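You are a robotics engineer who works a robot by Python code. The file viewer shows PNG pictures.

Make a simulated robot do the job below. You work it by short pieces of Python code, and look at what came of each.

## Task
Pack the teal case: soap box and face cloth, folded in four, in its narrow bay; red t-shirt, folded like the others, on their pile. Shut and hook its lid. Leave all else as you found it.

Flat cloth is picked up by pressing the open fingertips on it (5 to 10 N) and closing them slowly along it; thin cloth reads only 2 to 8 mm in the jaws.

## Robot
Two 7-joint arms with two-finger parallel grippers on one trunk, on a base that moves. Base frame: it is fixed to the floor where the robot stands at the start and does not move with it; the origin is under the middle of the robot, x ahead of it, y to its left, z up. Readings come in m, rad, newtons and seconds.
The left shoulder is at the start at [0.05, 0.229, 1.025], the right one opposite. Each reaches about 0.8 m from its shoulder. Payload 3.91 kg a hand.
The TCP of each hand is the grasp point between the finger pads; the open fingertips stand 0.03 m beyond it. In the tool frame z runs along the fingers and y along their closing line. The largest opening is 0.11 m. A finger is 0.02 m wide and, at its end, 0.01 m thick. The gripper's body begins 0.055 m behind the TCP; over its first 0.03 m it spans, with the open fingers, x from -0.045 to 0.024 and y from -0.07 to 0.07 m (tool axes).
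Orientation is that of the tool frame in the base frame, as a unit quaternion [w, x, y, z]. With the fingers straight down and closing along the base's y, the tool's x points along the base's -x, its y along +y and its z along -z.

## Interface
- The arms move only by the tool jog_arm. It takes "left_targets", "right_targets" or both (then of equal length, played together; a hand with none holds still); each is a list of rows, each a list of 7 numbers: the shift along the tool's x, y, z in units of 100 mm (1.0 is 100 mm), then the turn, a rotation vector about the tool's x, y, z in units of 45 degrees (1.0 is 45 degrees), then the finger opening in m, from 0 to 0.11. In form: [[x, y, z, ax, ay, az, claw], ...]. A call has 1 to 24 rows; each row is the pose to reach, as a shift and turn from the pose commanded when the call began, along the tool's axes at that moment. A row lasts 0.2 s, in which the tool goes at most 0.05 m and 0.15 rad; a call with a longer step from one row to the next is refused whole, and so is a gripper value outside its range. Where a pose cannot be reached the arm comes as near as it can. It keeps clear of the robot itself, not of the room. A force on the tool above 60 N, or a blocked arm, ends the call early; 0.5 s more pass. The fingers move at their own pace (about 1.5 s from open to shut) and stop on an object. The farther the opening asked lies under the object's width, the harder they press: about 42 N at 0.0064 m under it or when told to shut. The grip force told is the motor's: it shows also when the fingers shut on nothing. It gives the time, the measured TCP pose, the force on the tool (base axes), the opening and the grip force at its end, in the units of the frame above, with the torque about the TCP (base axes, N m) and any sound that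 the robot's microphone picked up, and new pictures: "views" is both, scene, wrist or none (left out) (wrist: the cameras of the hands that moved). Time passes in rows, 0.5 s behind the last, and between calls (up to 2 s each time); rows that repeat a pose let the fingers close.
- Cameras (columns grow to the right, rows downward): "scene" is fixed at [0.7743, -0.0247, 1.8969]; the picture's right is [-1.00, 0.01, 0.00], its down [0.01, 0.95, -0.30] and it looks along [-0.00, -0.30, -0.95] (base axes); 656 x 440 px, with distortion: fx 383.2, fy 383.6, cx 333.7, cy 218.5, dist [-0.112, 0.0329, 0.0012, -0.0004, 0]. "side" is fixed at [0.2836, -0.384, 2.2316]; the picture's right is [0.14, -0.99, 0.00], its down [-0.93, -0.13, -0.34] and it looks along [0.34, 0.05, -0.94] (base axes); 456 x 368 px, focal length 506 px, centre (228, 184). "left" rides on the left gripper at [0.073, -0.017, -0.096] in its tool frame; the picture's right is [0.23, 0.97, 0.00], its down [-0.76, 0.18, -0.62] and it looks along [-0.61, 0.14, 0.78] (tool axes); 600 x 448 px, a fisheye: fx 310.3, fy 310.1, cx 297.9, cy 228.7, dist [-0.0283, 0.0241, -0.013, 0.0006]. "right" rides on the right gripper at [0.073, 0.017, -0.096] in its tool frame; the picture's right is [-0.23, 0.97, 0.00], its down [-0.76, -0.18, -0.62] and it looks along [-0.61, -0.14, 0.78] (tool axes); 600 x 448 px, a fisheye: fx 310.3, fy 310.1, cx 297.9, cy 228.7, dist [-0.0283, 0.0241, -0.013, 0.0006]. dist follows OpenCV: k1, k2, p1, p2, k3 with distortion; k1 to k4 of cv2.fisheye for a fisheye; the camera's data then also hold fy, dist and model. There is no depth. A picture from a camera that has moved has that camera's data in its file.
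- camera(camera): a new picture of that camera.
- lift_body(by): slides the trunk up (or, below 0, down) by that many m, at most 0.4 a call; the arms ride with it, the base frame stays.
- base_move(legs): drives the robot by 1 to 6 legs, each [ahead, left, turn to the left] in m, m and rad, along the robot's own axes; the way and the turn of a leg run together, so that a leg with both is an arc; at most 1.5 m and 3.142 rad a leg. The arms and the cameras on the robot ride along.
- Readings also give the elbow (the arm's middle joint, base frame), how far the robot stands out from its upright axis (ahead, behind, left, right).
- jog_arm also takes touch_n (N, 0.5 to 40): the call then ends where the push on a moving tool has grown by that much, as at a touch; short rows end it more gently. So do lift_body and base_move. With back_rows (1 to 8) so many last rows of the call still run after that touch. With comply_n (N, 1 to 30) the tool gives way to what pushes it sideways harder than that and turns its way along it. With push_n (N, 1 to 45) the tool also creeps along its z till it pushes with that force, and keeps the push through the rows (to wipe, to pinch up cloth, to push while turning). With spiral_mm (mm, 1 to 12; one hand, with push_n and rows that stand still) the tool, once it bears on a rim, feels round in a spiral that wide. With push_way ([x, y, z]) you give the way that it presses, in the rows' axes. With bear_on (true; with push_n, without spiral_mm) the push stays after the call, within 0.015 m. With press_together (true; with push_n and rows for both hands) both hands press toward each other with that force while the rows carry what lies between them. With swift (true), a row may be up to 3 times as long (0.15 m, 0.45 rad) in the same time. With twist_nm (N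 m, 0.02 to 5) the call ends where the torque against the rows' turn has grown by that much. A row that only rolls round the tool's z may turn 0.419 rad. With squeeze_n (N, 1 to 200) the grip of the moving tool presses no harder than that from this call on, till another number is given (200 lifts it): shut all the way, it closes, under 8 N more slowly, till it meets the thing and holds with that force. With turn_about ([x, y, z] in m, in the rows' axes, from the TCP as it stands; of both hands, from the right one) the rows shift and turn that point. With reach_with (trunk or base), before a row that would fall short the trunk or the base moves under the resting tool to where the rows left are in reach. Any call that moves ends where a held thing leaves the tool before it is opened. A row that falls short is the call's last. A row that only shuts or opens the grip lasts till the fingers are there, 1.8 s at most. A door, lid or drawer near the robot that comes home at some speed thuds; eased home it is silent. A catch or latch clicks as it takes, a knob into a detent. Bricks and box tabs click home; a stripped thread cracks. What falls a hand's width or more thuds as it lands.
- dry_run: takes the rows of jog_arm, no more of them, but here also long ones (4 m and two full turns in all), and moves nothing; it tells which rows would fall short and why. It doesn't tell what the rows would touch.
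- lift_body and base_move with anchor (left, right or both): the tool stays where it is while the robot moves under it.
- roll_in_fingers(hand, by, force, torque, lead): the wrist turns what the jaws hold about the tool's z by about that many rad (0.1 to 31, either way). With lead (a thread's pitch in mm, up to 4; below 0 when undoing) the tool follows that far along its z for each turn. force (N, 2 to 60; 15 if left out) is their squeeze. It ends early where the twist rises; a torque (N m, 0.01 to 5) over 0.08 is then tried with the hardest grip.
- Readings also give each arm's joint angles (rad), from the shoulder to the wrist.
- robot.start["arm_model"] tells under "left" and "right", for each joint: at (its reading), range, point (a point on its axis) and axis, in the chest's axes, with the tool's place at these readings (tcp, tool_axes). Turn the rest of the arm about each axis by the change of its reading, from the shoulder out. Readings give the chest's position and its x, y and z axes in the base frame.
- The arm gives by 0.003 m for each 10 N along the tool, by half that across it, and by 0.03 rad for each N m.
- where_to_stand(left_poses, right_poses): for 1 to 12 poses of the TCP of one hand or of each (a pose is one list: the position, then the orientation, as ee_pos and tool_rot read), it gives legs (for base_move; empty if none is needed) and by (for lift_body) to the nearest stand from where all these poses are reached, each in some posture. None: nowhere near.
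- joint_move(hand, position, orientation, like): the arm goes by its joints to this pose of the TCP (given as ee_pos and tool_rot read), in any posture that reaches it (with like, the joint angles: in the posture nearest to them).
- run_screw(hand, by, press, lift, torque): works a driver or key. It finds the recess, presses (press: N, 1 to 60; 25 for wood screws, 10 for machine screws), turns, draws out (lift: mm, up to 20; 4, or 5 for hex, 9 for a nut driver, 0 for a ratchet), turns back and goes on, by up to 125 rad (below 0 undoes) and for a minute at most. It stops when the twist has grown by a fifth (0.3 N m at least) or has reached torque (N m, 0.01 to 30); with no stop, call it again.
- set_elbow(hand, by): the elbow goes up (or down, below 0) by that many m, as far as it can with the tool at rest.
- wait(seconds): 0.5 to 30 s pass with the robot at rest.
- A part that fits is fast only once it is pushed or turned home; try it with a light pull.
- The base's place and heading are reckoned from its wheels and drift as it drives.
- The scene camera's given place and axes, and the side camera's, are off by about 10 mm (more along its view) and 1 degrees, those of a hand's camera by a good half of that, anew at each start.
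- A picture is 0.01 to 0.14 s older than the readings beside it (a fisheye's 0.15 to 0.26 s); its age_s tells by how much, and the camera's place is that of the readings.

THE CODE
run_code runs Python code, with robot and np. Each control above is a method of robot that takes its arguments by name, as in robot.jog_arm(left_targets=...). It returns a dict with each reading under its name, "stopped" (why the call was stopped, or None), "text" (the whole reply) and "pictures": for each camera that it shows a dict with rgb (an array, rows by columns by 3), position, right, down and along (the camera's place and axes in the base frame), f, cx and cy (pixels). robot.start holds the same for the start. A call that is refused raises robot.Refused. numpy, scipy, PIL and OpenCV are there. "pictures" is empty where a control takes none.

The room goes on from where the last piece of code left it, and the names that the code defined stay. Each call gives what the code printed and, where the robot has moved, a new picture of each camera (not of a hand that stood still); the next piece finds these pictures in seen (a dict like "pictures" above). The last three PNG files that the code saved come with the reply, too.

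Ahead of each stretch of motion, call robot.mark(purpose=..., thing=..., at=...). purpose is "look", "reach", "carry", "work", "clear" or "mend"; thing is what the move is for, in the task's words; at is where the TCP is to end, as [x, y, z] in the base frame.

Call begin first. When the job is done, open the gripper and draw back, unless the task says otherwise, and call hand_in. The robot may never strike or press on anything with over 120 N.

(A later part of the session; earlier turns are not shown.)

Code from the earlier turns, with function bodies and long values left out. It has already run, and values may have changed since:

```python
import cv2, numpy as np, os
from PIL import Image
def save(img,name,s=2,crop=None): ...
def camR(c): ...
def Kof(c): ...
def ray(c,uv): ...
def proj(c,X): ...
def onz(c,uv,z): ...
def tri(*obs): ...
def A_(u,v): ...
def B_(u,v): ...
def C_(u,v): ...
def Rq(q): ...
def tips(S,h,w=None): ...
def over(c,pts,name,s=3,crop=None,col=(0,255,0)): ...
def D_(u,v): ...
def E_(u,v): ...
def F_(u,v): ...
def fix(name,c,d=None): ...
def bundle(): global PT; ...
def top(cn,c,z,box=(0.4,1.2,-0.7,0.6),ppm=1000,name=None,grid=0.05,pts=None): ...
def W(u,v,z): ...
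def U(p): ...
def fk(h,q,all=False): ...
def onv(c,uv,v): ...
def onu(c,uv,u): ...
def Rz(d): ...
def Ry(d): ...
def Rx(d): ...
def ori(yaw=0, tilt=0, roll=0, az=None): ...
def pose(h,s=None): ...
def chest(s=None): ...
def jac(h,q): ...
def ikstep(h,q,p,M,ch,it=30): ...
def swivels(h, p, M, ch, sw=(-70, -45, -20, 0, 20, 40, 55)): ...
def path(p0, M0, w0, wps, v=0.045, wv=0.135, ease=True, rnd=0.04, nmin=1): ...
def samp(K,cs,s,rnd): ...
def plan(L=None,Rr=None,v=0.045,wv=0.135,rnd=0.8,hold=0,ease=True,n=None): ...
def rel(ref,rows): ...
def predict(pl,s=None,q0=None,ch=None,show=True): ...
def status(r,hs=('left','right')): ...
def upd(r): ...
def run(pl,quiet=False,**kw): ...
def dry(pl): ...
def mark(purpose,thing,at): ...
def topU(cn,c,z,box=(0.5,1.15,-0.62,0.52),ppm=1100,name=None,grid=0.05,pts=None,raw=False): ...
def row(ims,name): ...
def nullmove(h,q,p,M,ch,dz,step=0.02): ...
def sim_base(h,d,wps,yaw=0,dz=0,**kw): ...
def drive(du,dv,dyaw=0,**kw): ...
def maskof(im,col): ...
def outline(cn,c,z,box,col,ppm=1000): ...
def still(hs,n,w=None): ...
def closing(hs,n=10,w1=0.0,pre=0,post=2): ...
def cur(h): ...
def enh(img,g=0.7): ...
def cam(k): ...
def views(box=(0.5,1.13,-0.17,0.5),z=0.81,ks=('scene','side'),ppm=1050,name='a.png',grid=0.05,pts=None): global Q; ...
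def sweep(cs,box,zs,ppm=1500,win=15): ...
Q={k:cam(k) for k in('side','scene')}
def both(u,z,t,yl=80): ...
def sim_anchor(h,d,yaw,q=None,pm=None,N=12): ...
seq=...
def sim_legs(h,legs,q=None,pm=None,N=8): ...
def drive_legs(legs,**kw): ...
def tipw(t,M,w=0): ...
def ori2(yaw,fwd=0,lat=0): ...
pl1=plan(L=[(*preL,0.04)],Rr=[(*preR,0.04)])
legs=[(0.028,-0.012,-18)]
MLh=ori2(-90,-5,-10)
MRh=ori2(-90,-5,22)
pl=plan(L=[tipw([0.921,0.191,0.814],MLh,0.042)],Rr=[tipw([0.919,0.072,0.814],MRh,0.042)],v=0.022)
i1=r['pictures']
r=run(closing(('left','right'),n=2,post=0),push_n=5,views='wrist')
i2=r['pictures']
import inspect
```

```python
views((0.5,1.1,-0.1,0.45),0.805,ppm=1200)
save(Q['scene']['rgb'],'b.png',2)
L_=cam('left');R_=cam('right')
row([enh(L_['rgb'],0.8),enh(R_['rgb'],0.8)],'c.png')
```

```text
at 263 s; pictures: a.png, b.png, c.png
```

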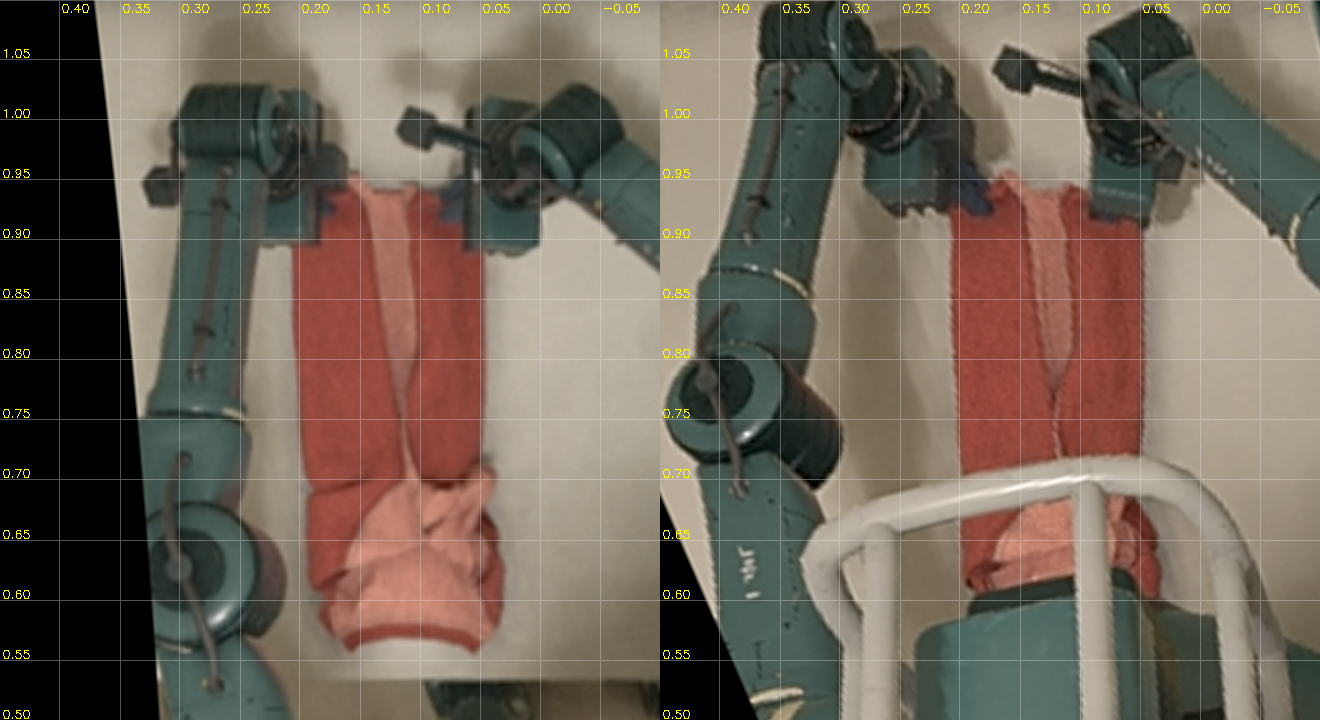

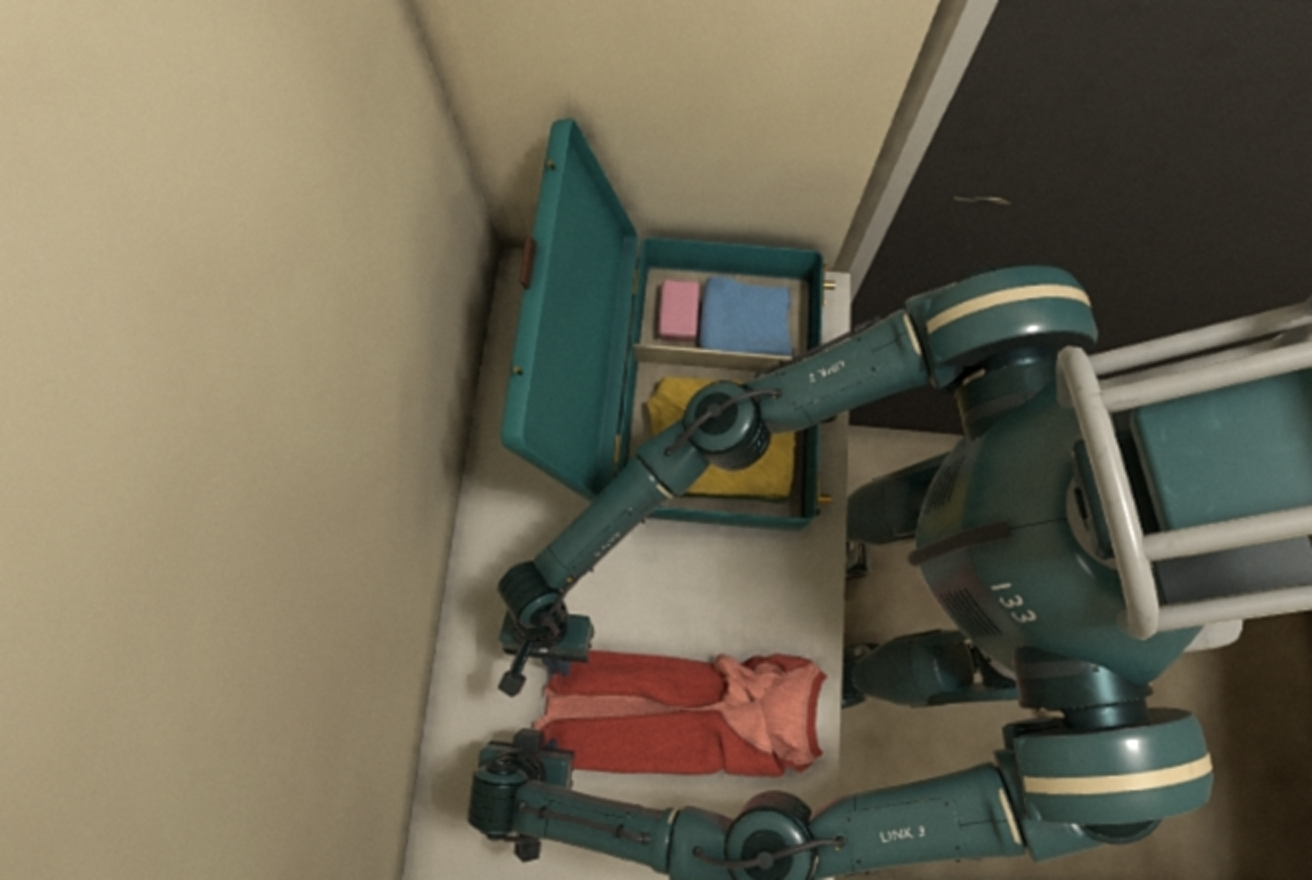

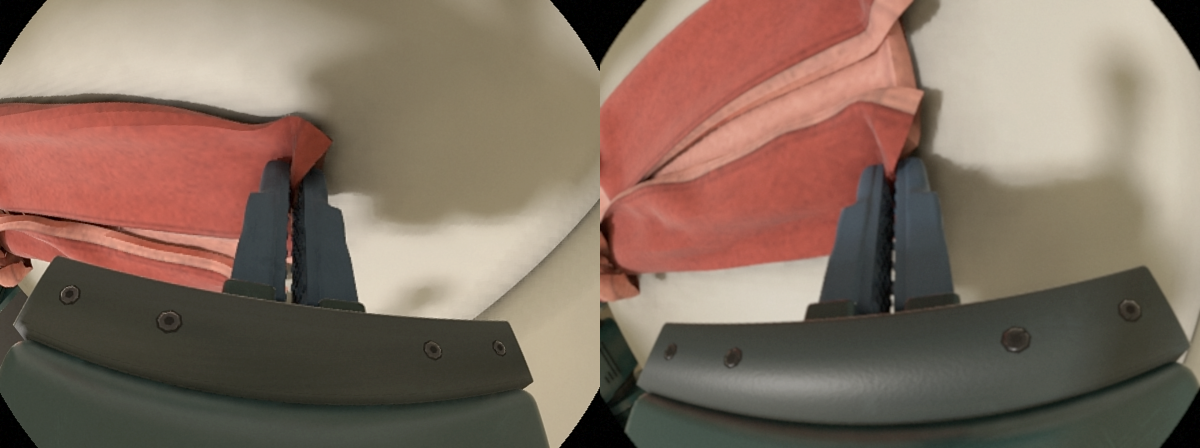

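```python
mark('work','red t-shirt',(0.85,0.13,0.925))
pl=plan(L=[tipw((0.905,0.188,0.845),ori2(-90,-2,-10)),tipw((0.85,0.186,0.895),ori2(-90,5,-10))],
        Rr=[tipw((0.903,0.077,0.845),ori2(-90,-2,22)),tipw((0.85,0.075,0.895),ori2(-90,5,22))],v=0.025)
predict(pl)
r=run(pl)
views((0.5,1.1,-0.1,0.45),0.805,ppm=1200)
L_=cam('left');R_=cam('right')
row([enh(L_['rgb'],0.8),enh(R_['rgb'],0.8)],'c.png')
```

```text
left pred n=6 err 0.0001 elbow v[0.249 0.365] zmin 1.10 end [0.567 0.365 1.138] q [ 1.35  0.71 -1.49  1.46  1.52 -1.33 -1.04] margin [1.62 0.66 1.07 0.56 1.26 0.62 1.54]
right pred n=6 err 0.0000 elbow v[-0.297 -0.220] zmin 1.09 end [ 0.758 -0.297  1.131] q [ 1.38  0.2  -1.6   1.38 -1.76  1.08 -0.2 ] margin [1.59 0.34 0.97 0.58 1.1  0.9  2.23]
  left p [0.8472 0.1916 0.9253] z [ 0.09 -0.17 -0.98] y [1.   0.   0.09] F [-0.1  0.1  0.2] w 0.004 g 13.7 elb [0.566 0.367 1.138] q [ 1.35  0.72 -1.48  1.48  1.51 -1.32 -1.03]
  right p [0.8477 0.0628 0.9224] z [ 0.08  0.38 -0.92] y [ 1.   -0.    0.09] F [ 0.2 -0.3  0.1] w 0.0037 g 42.2 elb [ 0.76  -0.299  1.13 ] q [ 1.37  0.2  -1.59  1.39 -1.76  1.08 -0.19]
  t 264.6 stopped: None ["left joints allow a turn about the tool's z of: [1.92, -4.014]", "right joints allow a turn about the tool's z of: [3.665, -2.793]"]
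at 265 s; pictures: scene, right, left, side, a.png, c.png
```

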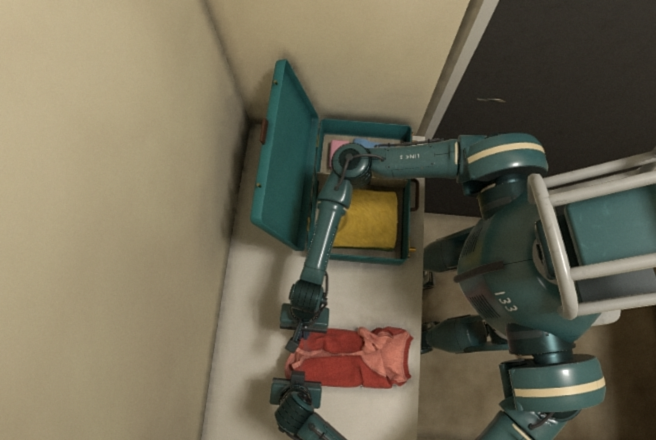

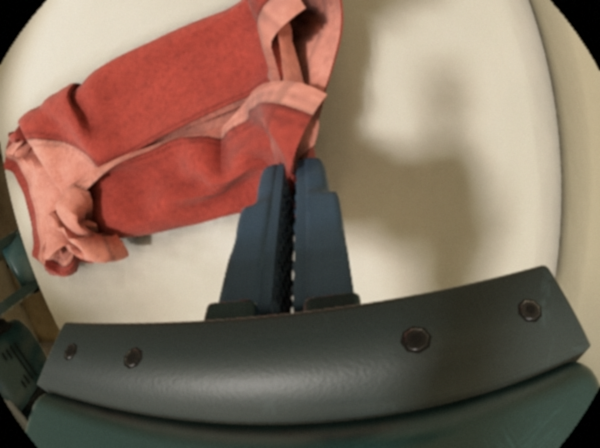

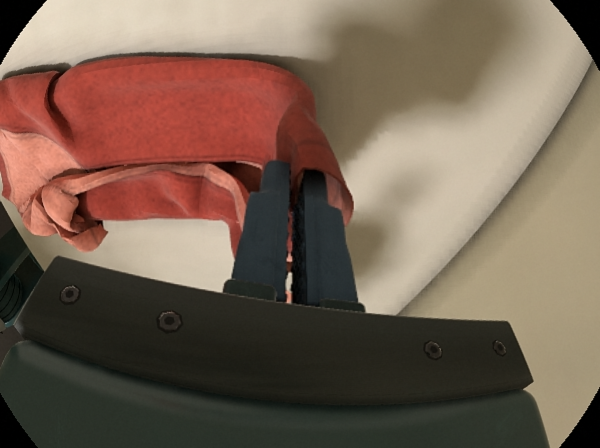

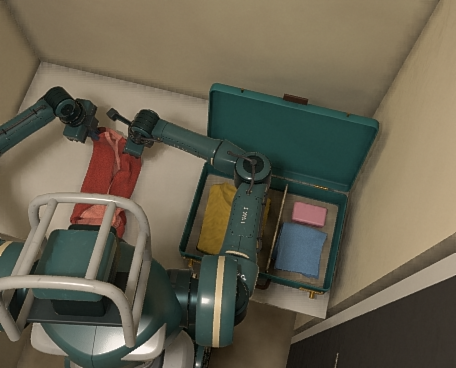

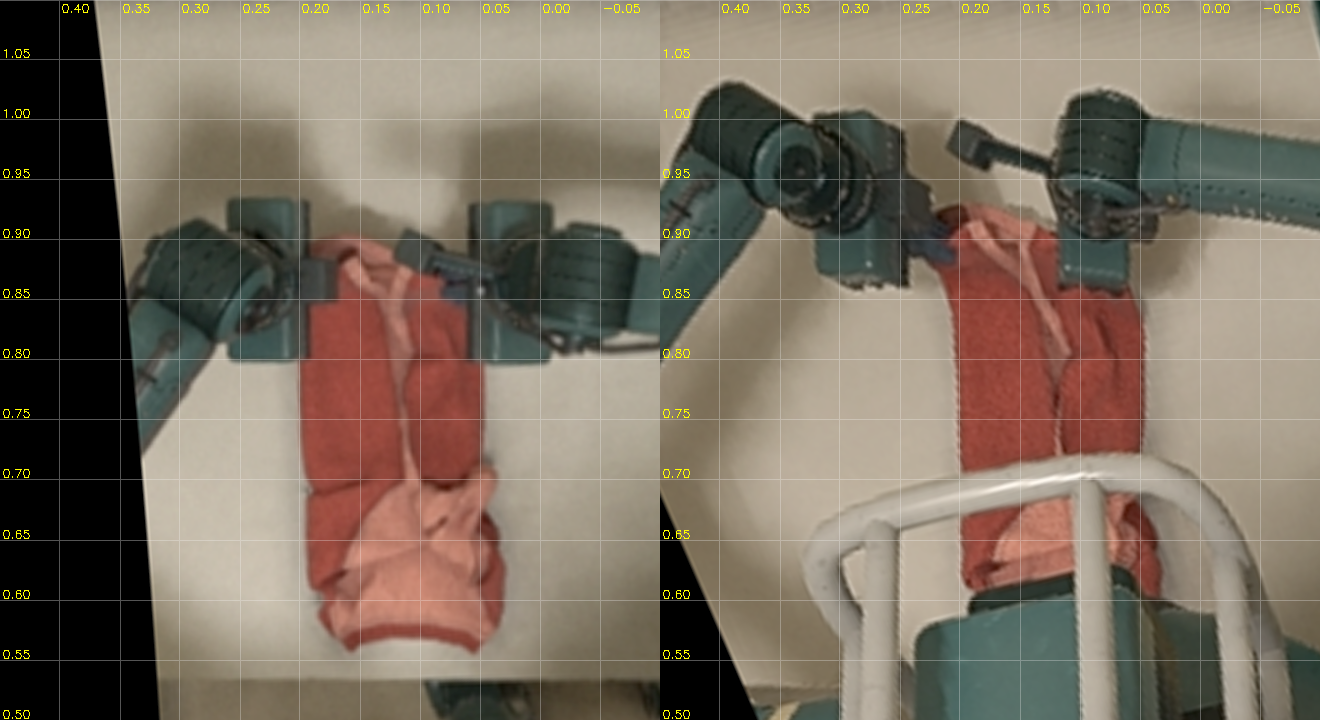

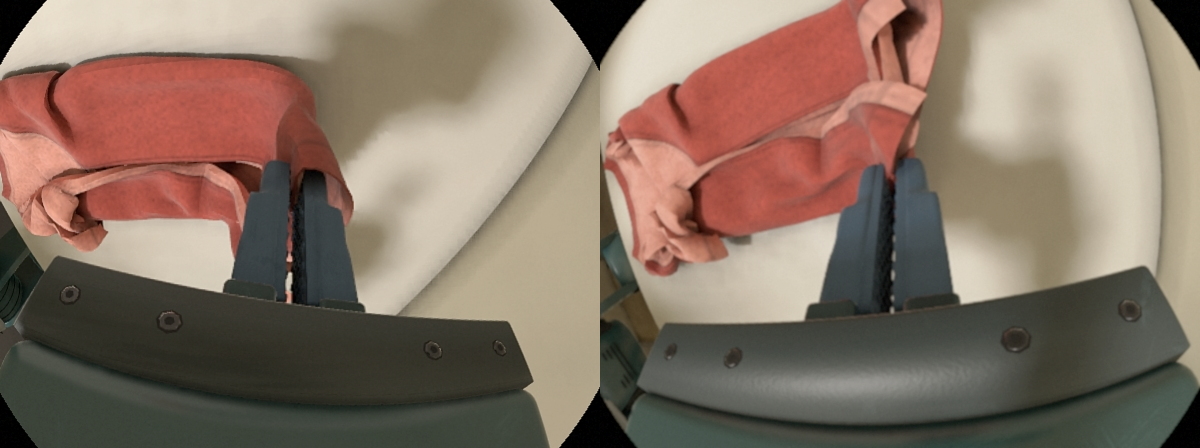

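```python
print(r['text'])
save(enh(R_['rgb'],0.8),'a.png',4,(200,0,420,200))
save(enh(L_['rgb'],0.8),'b.png',4,(170,40,400,260))
im1=Image.fromarray(Q['scene']['rgb']).crop((260,300,430,410)).resize((170*5,110*5),Image.BICUBIC)
im2=Image.fromarray(Q['side']['rgb']).crop((60,90,170,200)).resize((110*5,110*5),Image.BICUBIC)
row([enh(np.array(im1),0.8),enh(np.array(im2),0.8)],'c.png')
```

```text
time_s: 264.6
left_ee_pos: [0.8624, 0.1035, 0.9253]
left_tool_rot: [0.092, 0.74, 0.665, -0.032]
left_force: [-0.1, 0.1, 0.2]
left_moment: [0.01, -0.01, 0.0]
left_width: 0.004
left_grip_force: 13.7
left_joint angles: [1.349, 0.723, -1.485, 1.478, 1.51, -1.325, -1.028]
left_elbow: [0.601, 0.307, 1.138]
right_ee_pos: [0.8497, -0.0247, 0.9224]
right_tool_rot: [-0.097, 0.723, 0.663, 0.17]
right_force: [0.2, -0.3, 0.1]
right_moment: [0.04, 0.06, 0.0]
right_width: 0.0037
right_grip_force: 42.2
right_joint angles: [1.374, 0.201, -1.592, 1.386, -1.763, 1.082, -0.194]
right_elbow: [0.7252, -0.3751, 1.1299]
left joints allow a turn about the tool's z of: [1.92, -4.014]
right joints allow a turn about the tool's z of: [3.665, -2.793]
trunk travel left (down, up): [-0.411, 0.092]
robot x, y, heading: [0.3479, -0.1387, 0.093]
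stands out: [0.59, 0.3, 0.48, 0.33]
chest position: [0.35, -0.1369, 1.1904]
chest axes: [[0.9959, 0.0905, -0.0001], [-0.0905, 0.9959, 0.0002], [0.0001, -0.0002, 1.0]]
at 265 s; pictures: a.png, b.png, c.png
```

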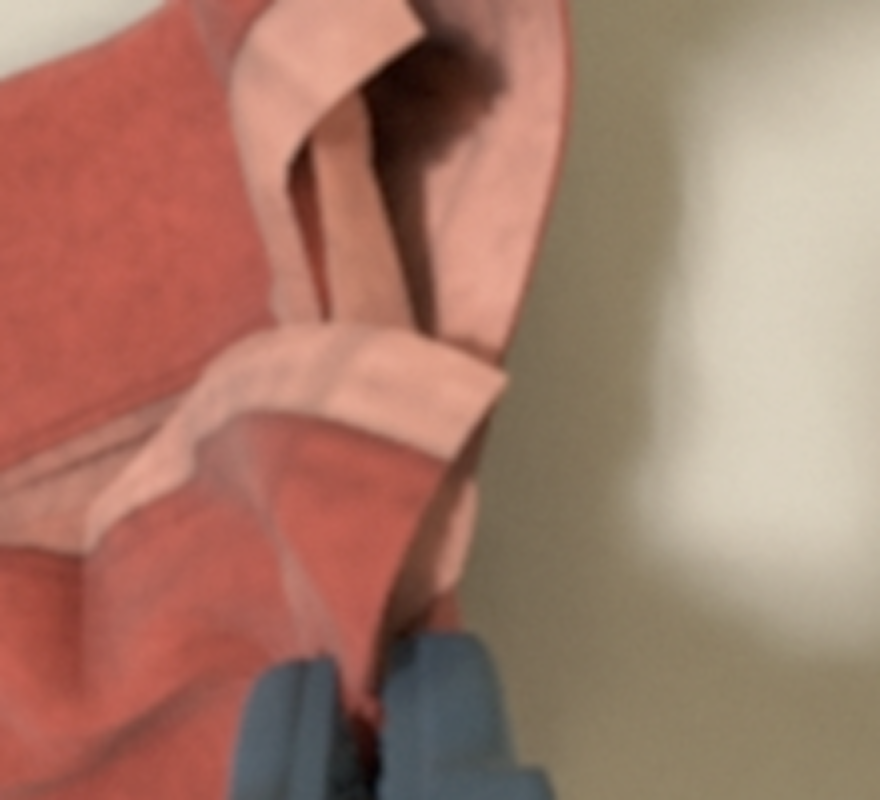

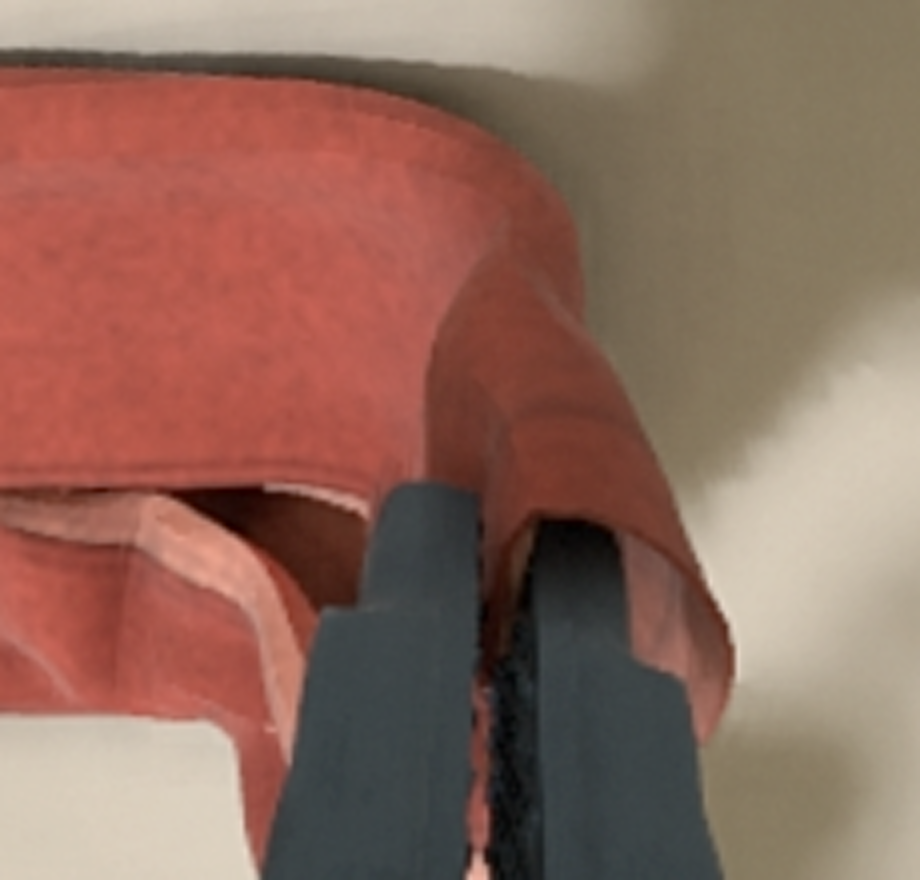

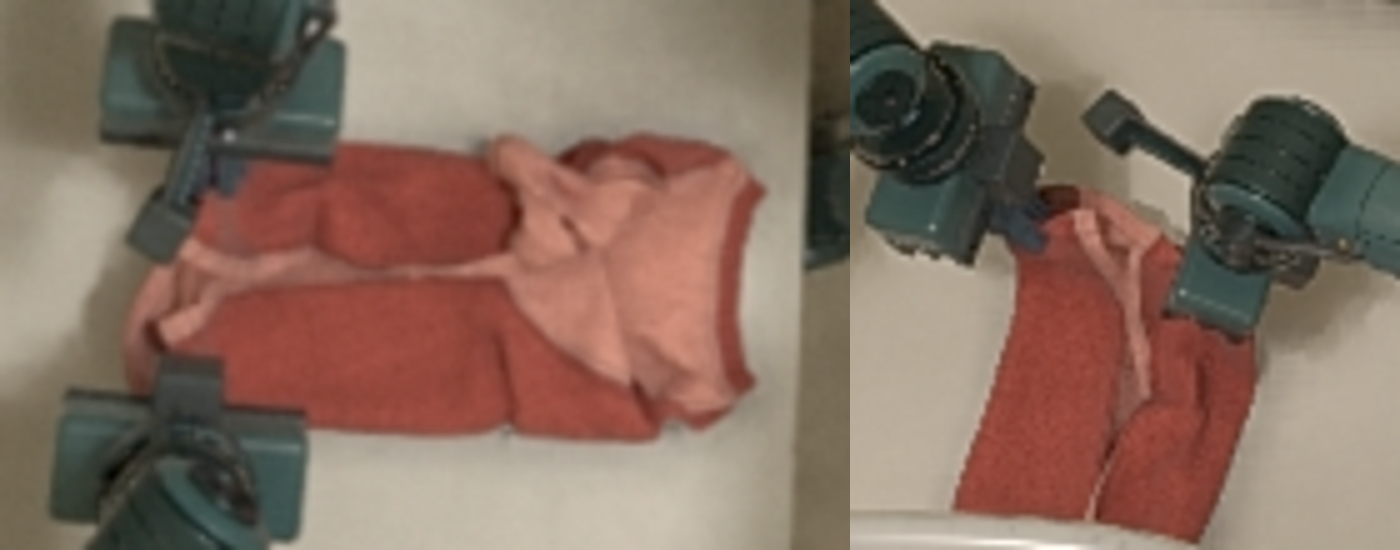

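```python
mark('work','red t-shirt',(0.61,0.115,0.868))
r=drive(-0.15,-0.014)
status(r)
pl=plan(L=[tipw((0.66,0.171,0.882),ori2(-90,15,-10)),tipw((0.622,0.169,0.845),ori2(-90,22,-10))],
        Rr=[tipw((0.66,0.060,0.882),ori2(-90,15,22)),tipw((0.622,0.058,0.848),ori2(-90,22,22))],v=0.025)
predict(pl)
views((0.5,1.1,-0.1,0.45),0.805,ppm=1200)
L_=cam('left');R_=cam('right')
row([enh(L_['rgb'],0.8),enh(R_['rgb'],0.8)],'c.png')
```

```text
base [ 0.216 -0.114  1.19 ] head 11.1 None
  left p [0.7011 0.1775 0.9247] z [ 0.09 -0.17 -0.98] y [1.   0.   0.09] F [-0.1 -0.2  0.3] w 0.004 g 13.6 elb [0.42  0.352 1.138] q [ 1.35  0.72 -1.48  1.48  1.51 -1.33 -1.03]
  right p [0.7012 0.0483 0.9218] z [ 0.08  0.38 -0.92] y [ 1.   -0.    0.09] F [ 0.3 -0.3  0.5] w 0.0037 g 42.5 elb [ 0.612 -0.313  1.129] q [ 1.37  0.2  -1.59  1.39 -1.76  1.08 -0.19]
  t 266.5 stopped: None []
left pred n=6 err 0.0000 elbow v[0.361 0.404] zmin 1.12 end [0.326 0.404 1.12 ] q [ 1.15  1.05 -1.56  2.01  1.04 -0.96 -0.72] margin [1.63 1.17 1.   0.51 1.39 0.72 2.  ]
right pred n=6 err 0.0000 elbow v[-0.319 -0.310] zmin 1.11 end [ 0.608 -0.31   1.108] q [ 1.32  0.19 -1.81  1.78 -2.39  1.11  0.38] margin [1.59 0.59 0.76 0.73 0.47 0.9  2.62]
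at 266 s; pictures: scene, right, left, side, a.png, c.png
```

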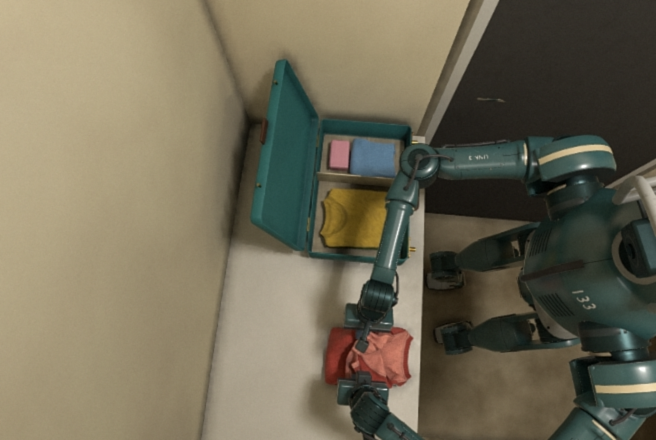

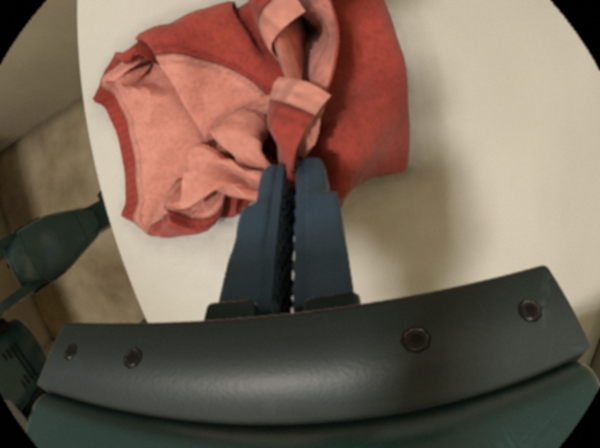

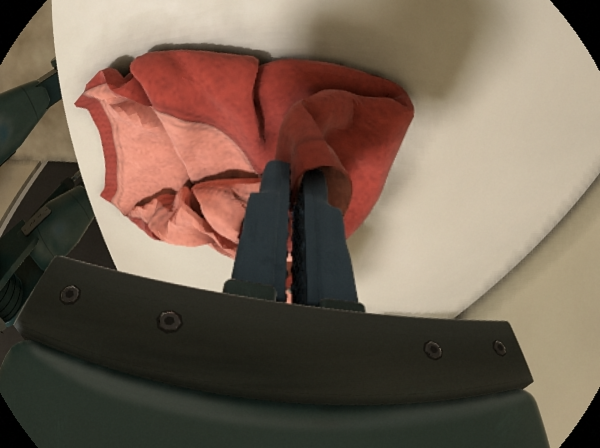

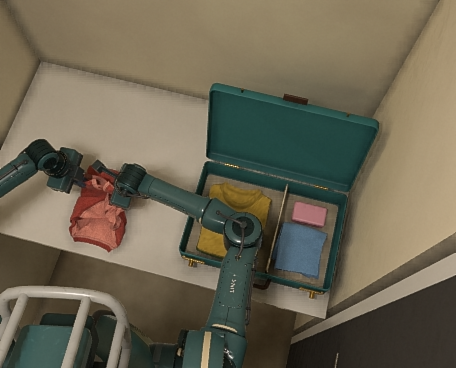

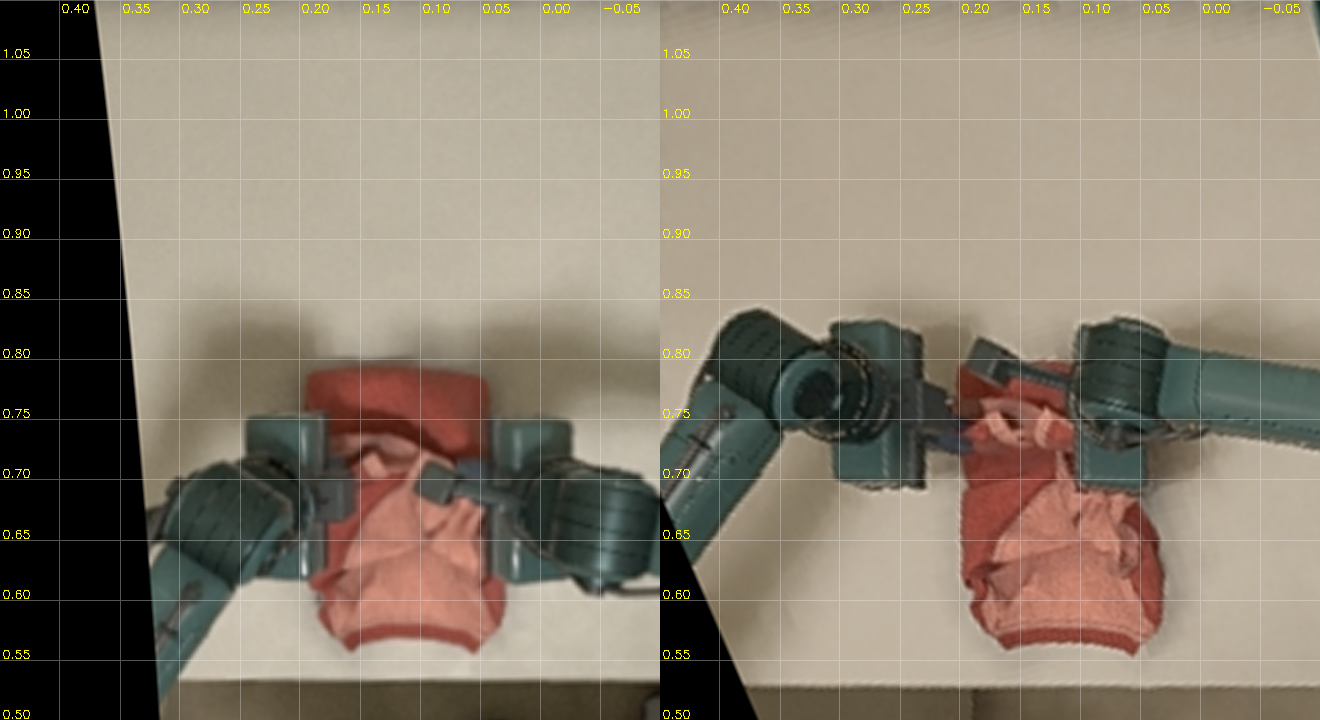

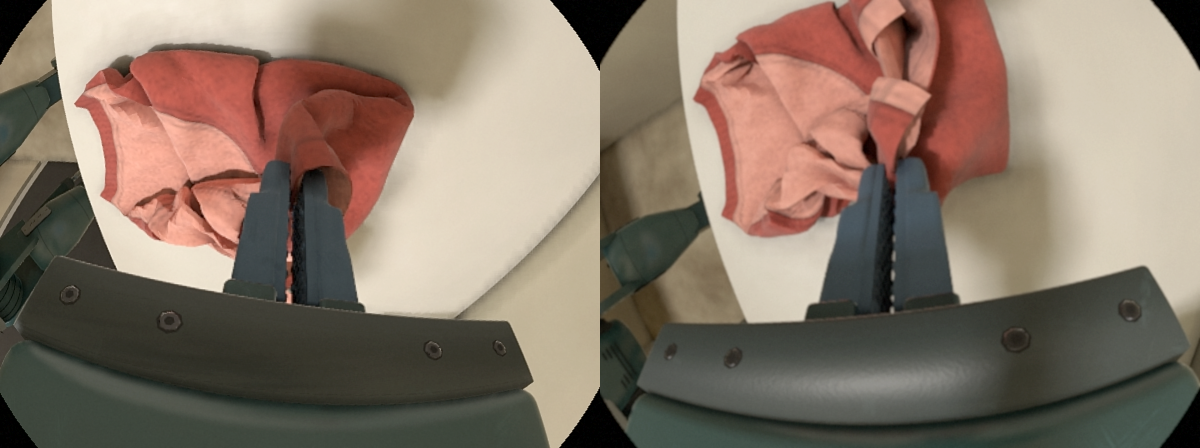

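```python
r=run(pl)
views((0.5,1.0,-0.1,0.35),0.81,ppm=1450)
L_=cam('left');R_=cam('right')
row([enh(L_['rgb'],0.8),enh(R_['rgb'],0.8)],'c.png')
```

```text
left p [0.6103 0.1742 0.8726] z [ 0.37 -0.18 -0.91] y [0.93 0.   0.37] F [-0.   0.1  0.7] w 0.0037 g 13.3 elb [0.325 0.404 1.118] q [ 1.14  1.04 -1.54  2.    1.05 -0.96 -0.73]
  right p [0.6108 0.0463 0.8745] z [ 0.35  0.38 -0.86] y [0.93 0.   0.38] F [ 0.3 -0.3  0.8] w 0.0035 g 41.6 elb [ 0.607 -0.312  1.104] q [ 1.3   0.19 -1.79  1.78 -2.4   1.12  0.37]
  t 268.2 stopped: None ["left joints allow a turn about the tool's z of: [2.443, -4.712]", "right joints allow a turn about the tool's z of: [3.316, -4.363]"]
at 268 s; pictures: scene, right, left, side, a.png, c.png
```

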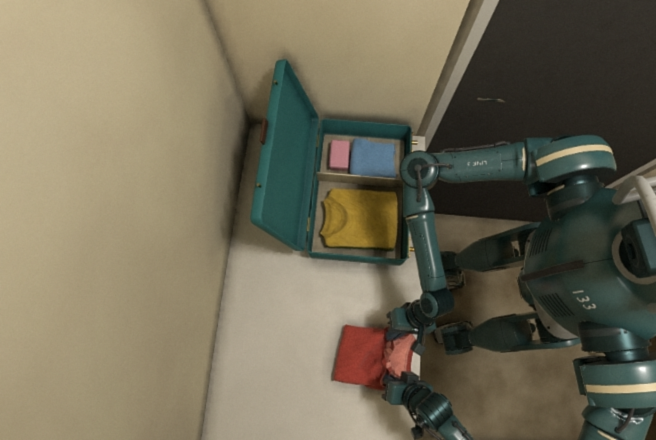

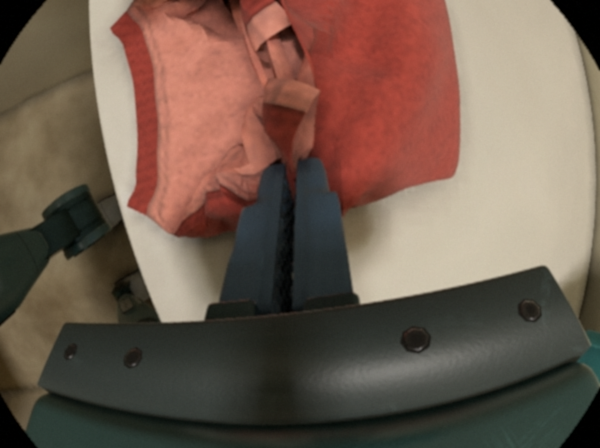

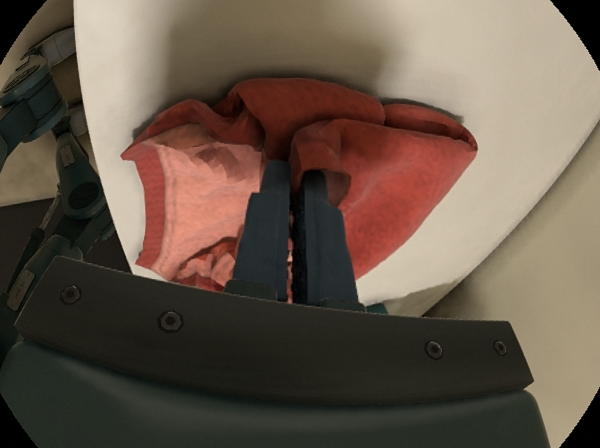

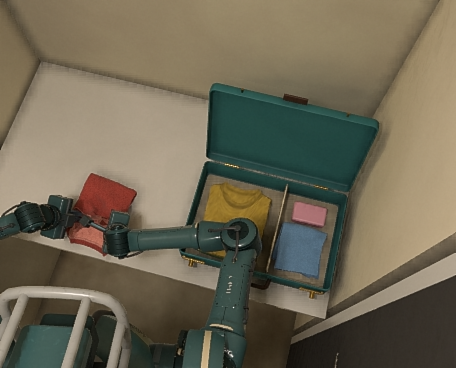

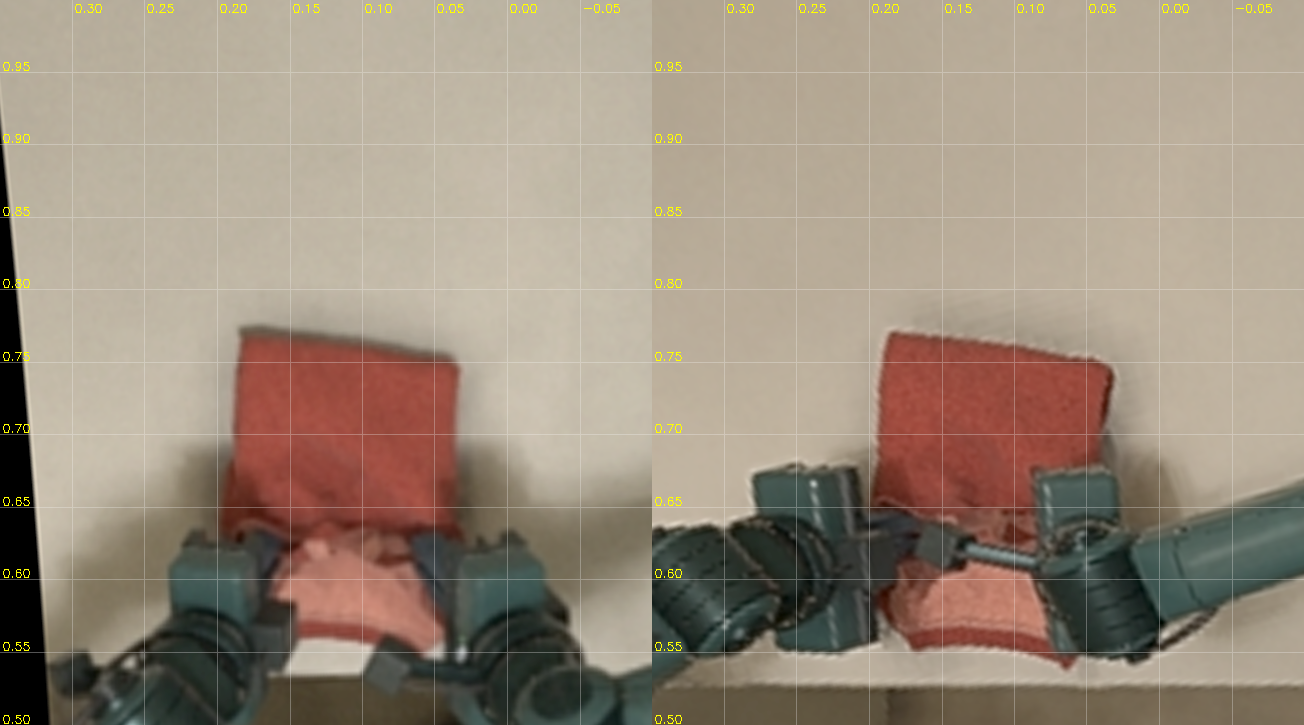

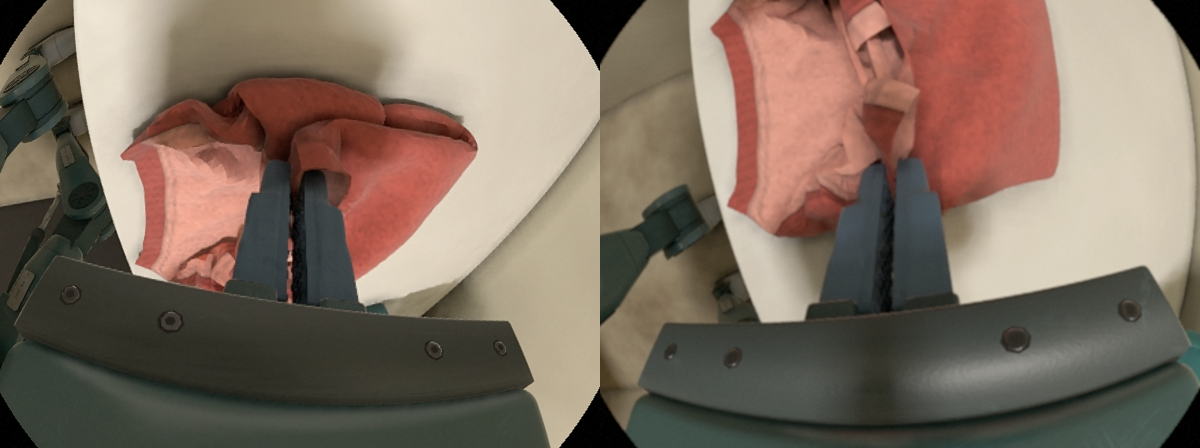

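```python
pl=plan(L=[tipw((0.606,0.171,0.848),ori2(-90,25,-10)),tipw((0.594,0.171,0.838),ori2(-90,27,-10))],
        Rr=[tipw((0.614,0.058,0.851),ori2(-90,25,22)),tipw((0.606,0.057,0.842),ori2(-90,27,22))],v=0.015)
predict(pl)
```

```text
left pred n=4 err 0.0002 elbow v[0.406 0.414] zmin 1.12 end [0.293 0.414 1.118] q [ 1.05  1.14 -1.56  2.13  0.84 -0.87 -0.62] margin [1.84 1.42 1.01 0.38 1.85 1.06 2.29]
right pred n=4 err 0.0001 elbow v[-0.310 -0.303] zmin 1.10 end [ 0.603 -0.303  1.095] q [ 1.28  0.16 -1.84  1.83 -2.55  1.19  0.46] margin [1.67 0.56 0.73 0.68 0.31 0.81 2.54]
at 268 s; pictures: none, as the robot has not moved
```

```python
pl=plan(L=[tipw((0.606,0.171,0.848),ori2(-90,25,-8)),tipw((0.594,0.171,0.838),ori2(-90,27,-7))],
        Rr=[tipw((0.614,0.058,0.851),ori2(-90,25,22)),tipw((0.606,0.057,0.842),ori2(-90,27,22))],v=0.015)
predict(pl)
mark('work','red t-shirt',(0.585,0.115,0.866))
r=run(pl,touch_n=4)
views((0.5,1.0,-0.1,0.35),0.81,ppm=1450)
L_=cam('left');R_=cam('right')
row([enh(L_['rgb'],0.8),enh(R_['rgb'],0.8)],'c.png')
```

```text
left pred n=4 err 0.0002 elbow v[0.406 0.411] zmin 1.12 end [0.3   0.411 1.116] q [ 1.06  1.12 -1.57  2.15  0.78 -0.94 -0.56] margin [1.84 1.45 1.   0.36 1.86 1.04 2.3 ]
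right pred n=4 err 0.0001 elbow v[-0.310 -0.303] zmin 1.10 end [ 0.603 -0.303  1.095] q [ 1.28  0.16 -1.84  1.83 -2.55  1.19  0.46] margin [1.67 0.56 0.73 0.68 0.31 0.81 2.54]
  left p [0.5802 0.1744 0.8651] z [ 0.45 -0.12 -0.89] y [0.89 0.   0.45] F [ 0.3 -0.5  0.7] w 0.0037 g 13.4 elb [0.3   0.411 1.115] q [ 1.05  1.12 -1.56  2.15  0.78 -0.96 -0.55]
  right p [0.5925 0.0458 0.867 ] z [ 0.42  0.38 -0.83] y [0.89 0.   0.45] F [ 0.2 -0.2  1. ] w 0.0035 g 41.6 elb [ 0.602 -0.304  1.095] q [ 1.27  0.16 -1.84  1.84 -2.54  1.19  0.46]
  t 270.0 stopped: None ["left joints allow a turn about the tool's z of: [2.967, -4.712]", "right joints allow a turn about the tool's z of: [2.967, -2.793]"]
at 270 s; pictures: scene, right, left, side, a.png, c.png
```

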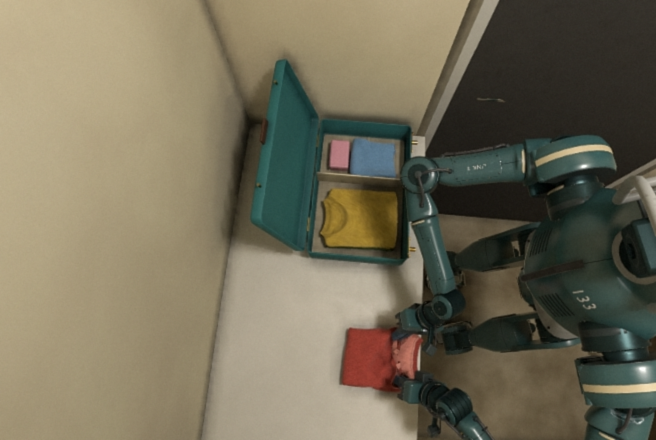

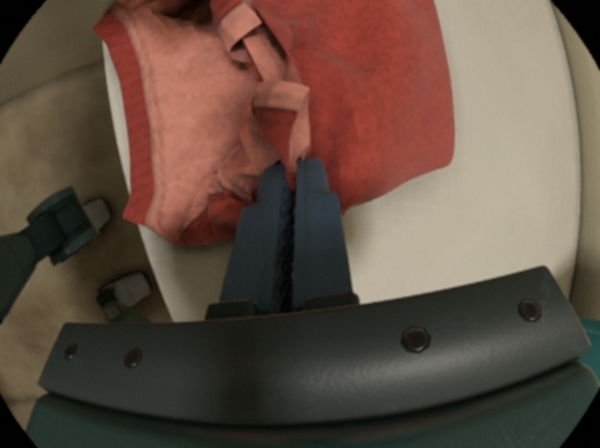

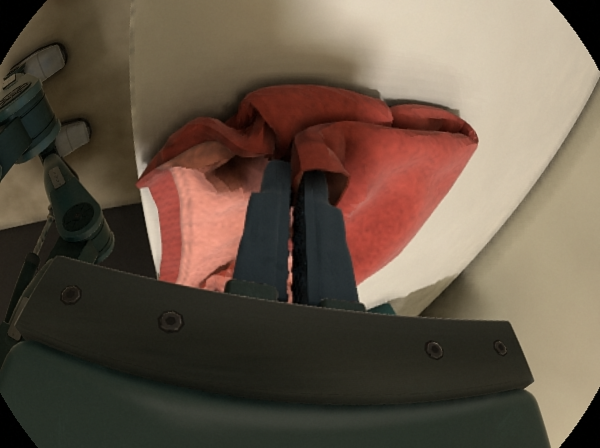

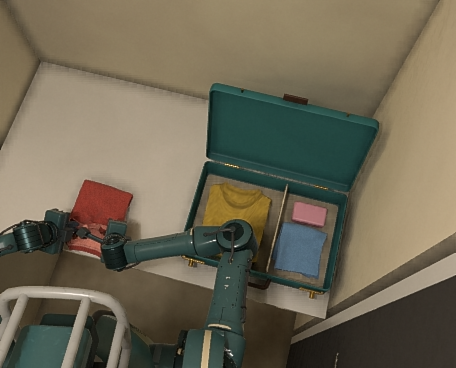

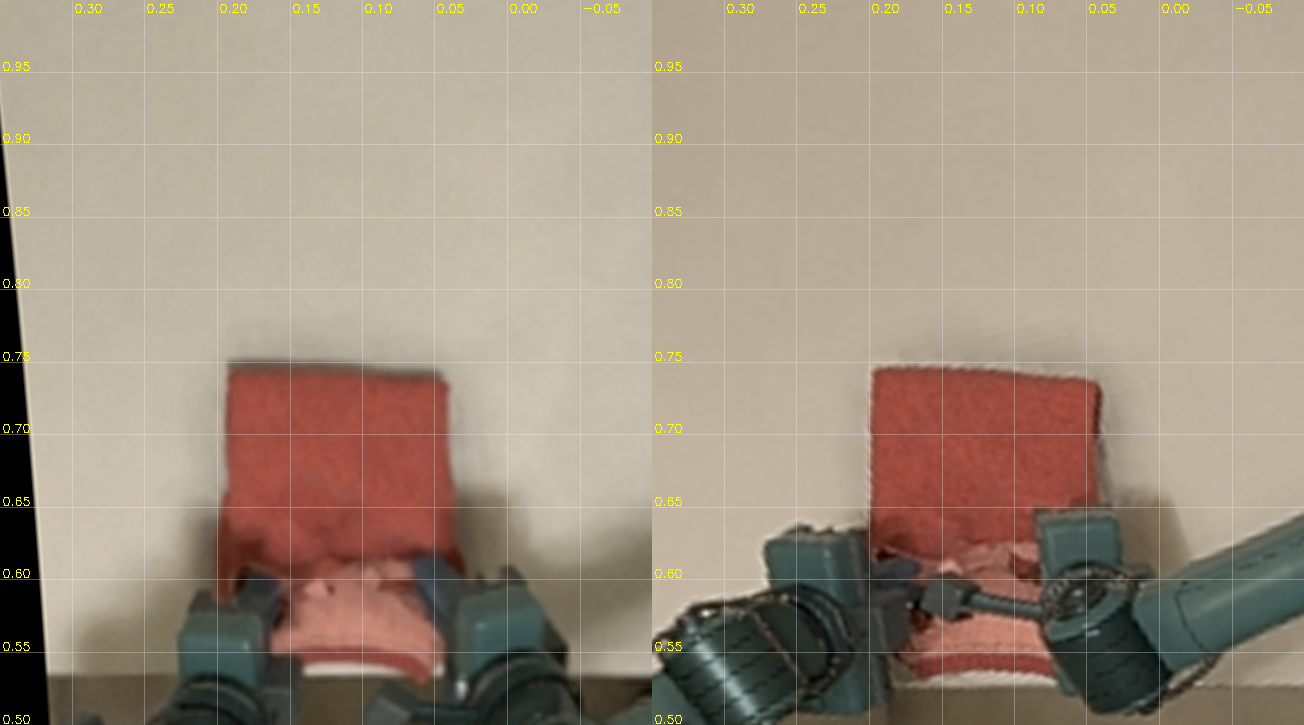

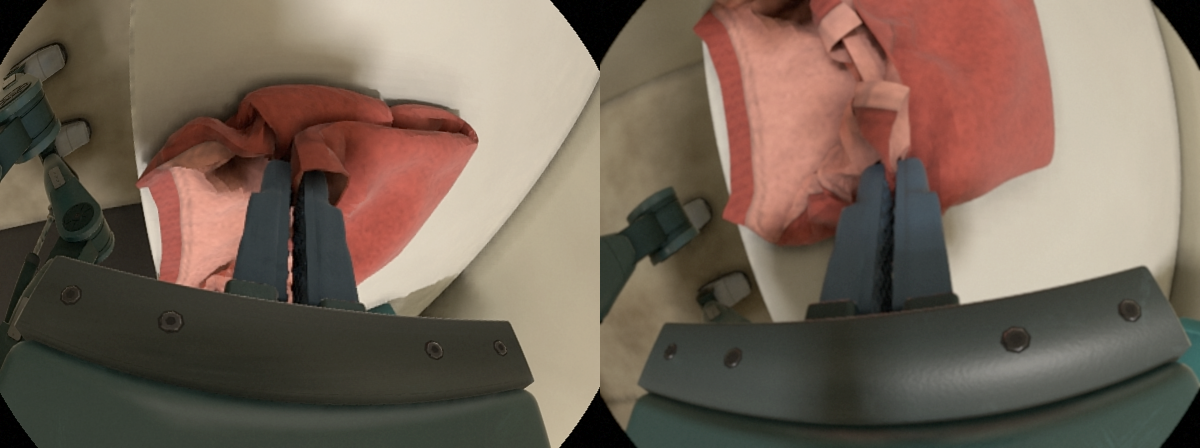

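```python
pL,ML,_=cur('left');pR,MR,_=cur('right')
MLs=ori2(-90,-10,-10);MRs=ori2(-90,-10,22)
pl0=still(['left','right'],2,w=0.022)
L=[(pL-0.028*ML[:,2],ML,0.024),tipw((0.60,0.172,0.895),ori2(-90,20,-7),0.03),tipw((0.69,0.173,0.89),ori2(-90,0,-9),0.045),tipw((0.738,0.174,0.862),MLs,0.045)]
Rr=[(pR-0.028*MR[:,2],MR,0.024),tipw((0.61,0.055,0.897),ori2(-90,20,22),0.03),tipw((0.69,0.062,0.89),ori2(-90,0,22),0.045),tipw((0.732,0.066,0.862),MRs,0.045)]
pl=plan(L=L,Rr=Rr,v=0.035)
predict(pl)
```

```text
left pred n=8 err 0.0001 elbow v[0.270 0.415] zmin 1.12 end [0.484 0.27  1.124] q [ 1.34  0.38 -1.5   0.83  1.63 -1.54 -1.31] margin [1.63 0.78 1.02 0.32 1.23 0.47 1.69]
right pred n=8 err 0.0001 elbow v[-0.322 -0.262] zmin 1.10 end [ 0.6   -0.262  1.108] q [ 1.3   0.03 -1.51  0.87 -1.45  1.2  -0.59] margin [1.58 0.43 0.74 0.61 0.33 0.78 2.41]
at 270 s; pictures: none, as the robot has not moved
```

```python
mark('clear','red t-shirt',(0.59,0.11,0.92))
full={h:pl0[h]+[] for h in pl0}
plA=plan(L=L[:2],Rr=Rr[:2],v=0.03)
r=run({h:pl0[h]+plA[h] for h in pl0},squeeze_n=200)
views((0.5,1.0,-0.1,0.35),0.81,ppm=1450)
L_=cam('left');R_=cam('right')
row([enh(L_['rgb'],0.8),enh(R_['rgb'],0.8)],'c.png')
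```

```text
left p [0.5894 0.1747 0.9235] z [ 0.34 -0.12 -0.93] y [0.94 0.   0.34] F [-0.1 -0.   0.5] w 0.0308 g 0.2 elb [0.318 0.411 1.14 ] q [ 1.24  1.1  -1.51  2.15  1.12 -1.14 -0.67]
  right p [0.6    0.0442 0.9238] z [ 0.32  0.37 -0.87] y [0.94 0.   0.34] F [ 0.3 -0.6  0.5] w 0.031 g 0.0 elb [ 0.613 -0.316  1.131] q [ 1.39  0.21 -1.72  1.87 -2.26  1.2   0.36]
  t 272.0 stopped: None ["left joints allow a turn about the tool's z of: [2.443, -3.84]", "right joints allow a turn about the tool's z of: [3.316, -4.014]"]
at 272 s; pictures: scene, right, left, side, a.png, c.png
```

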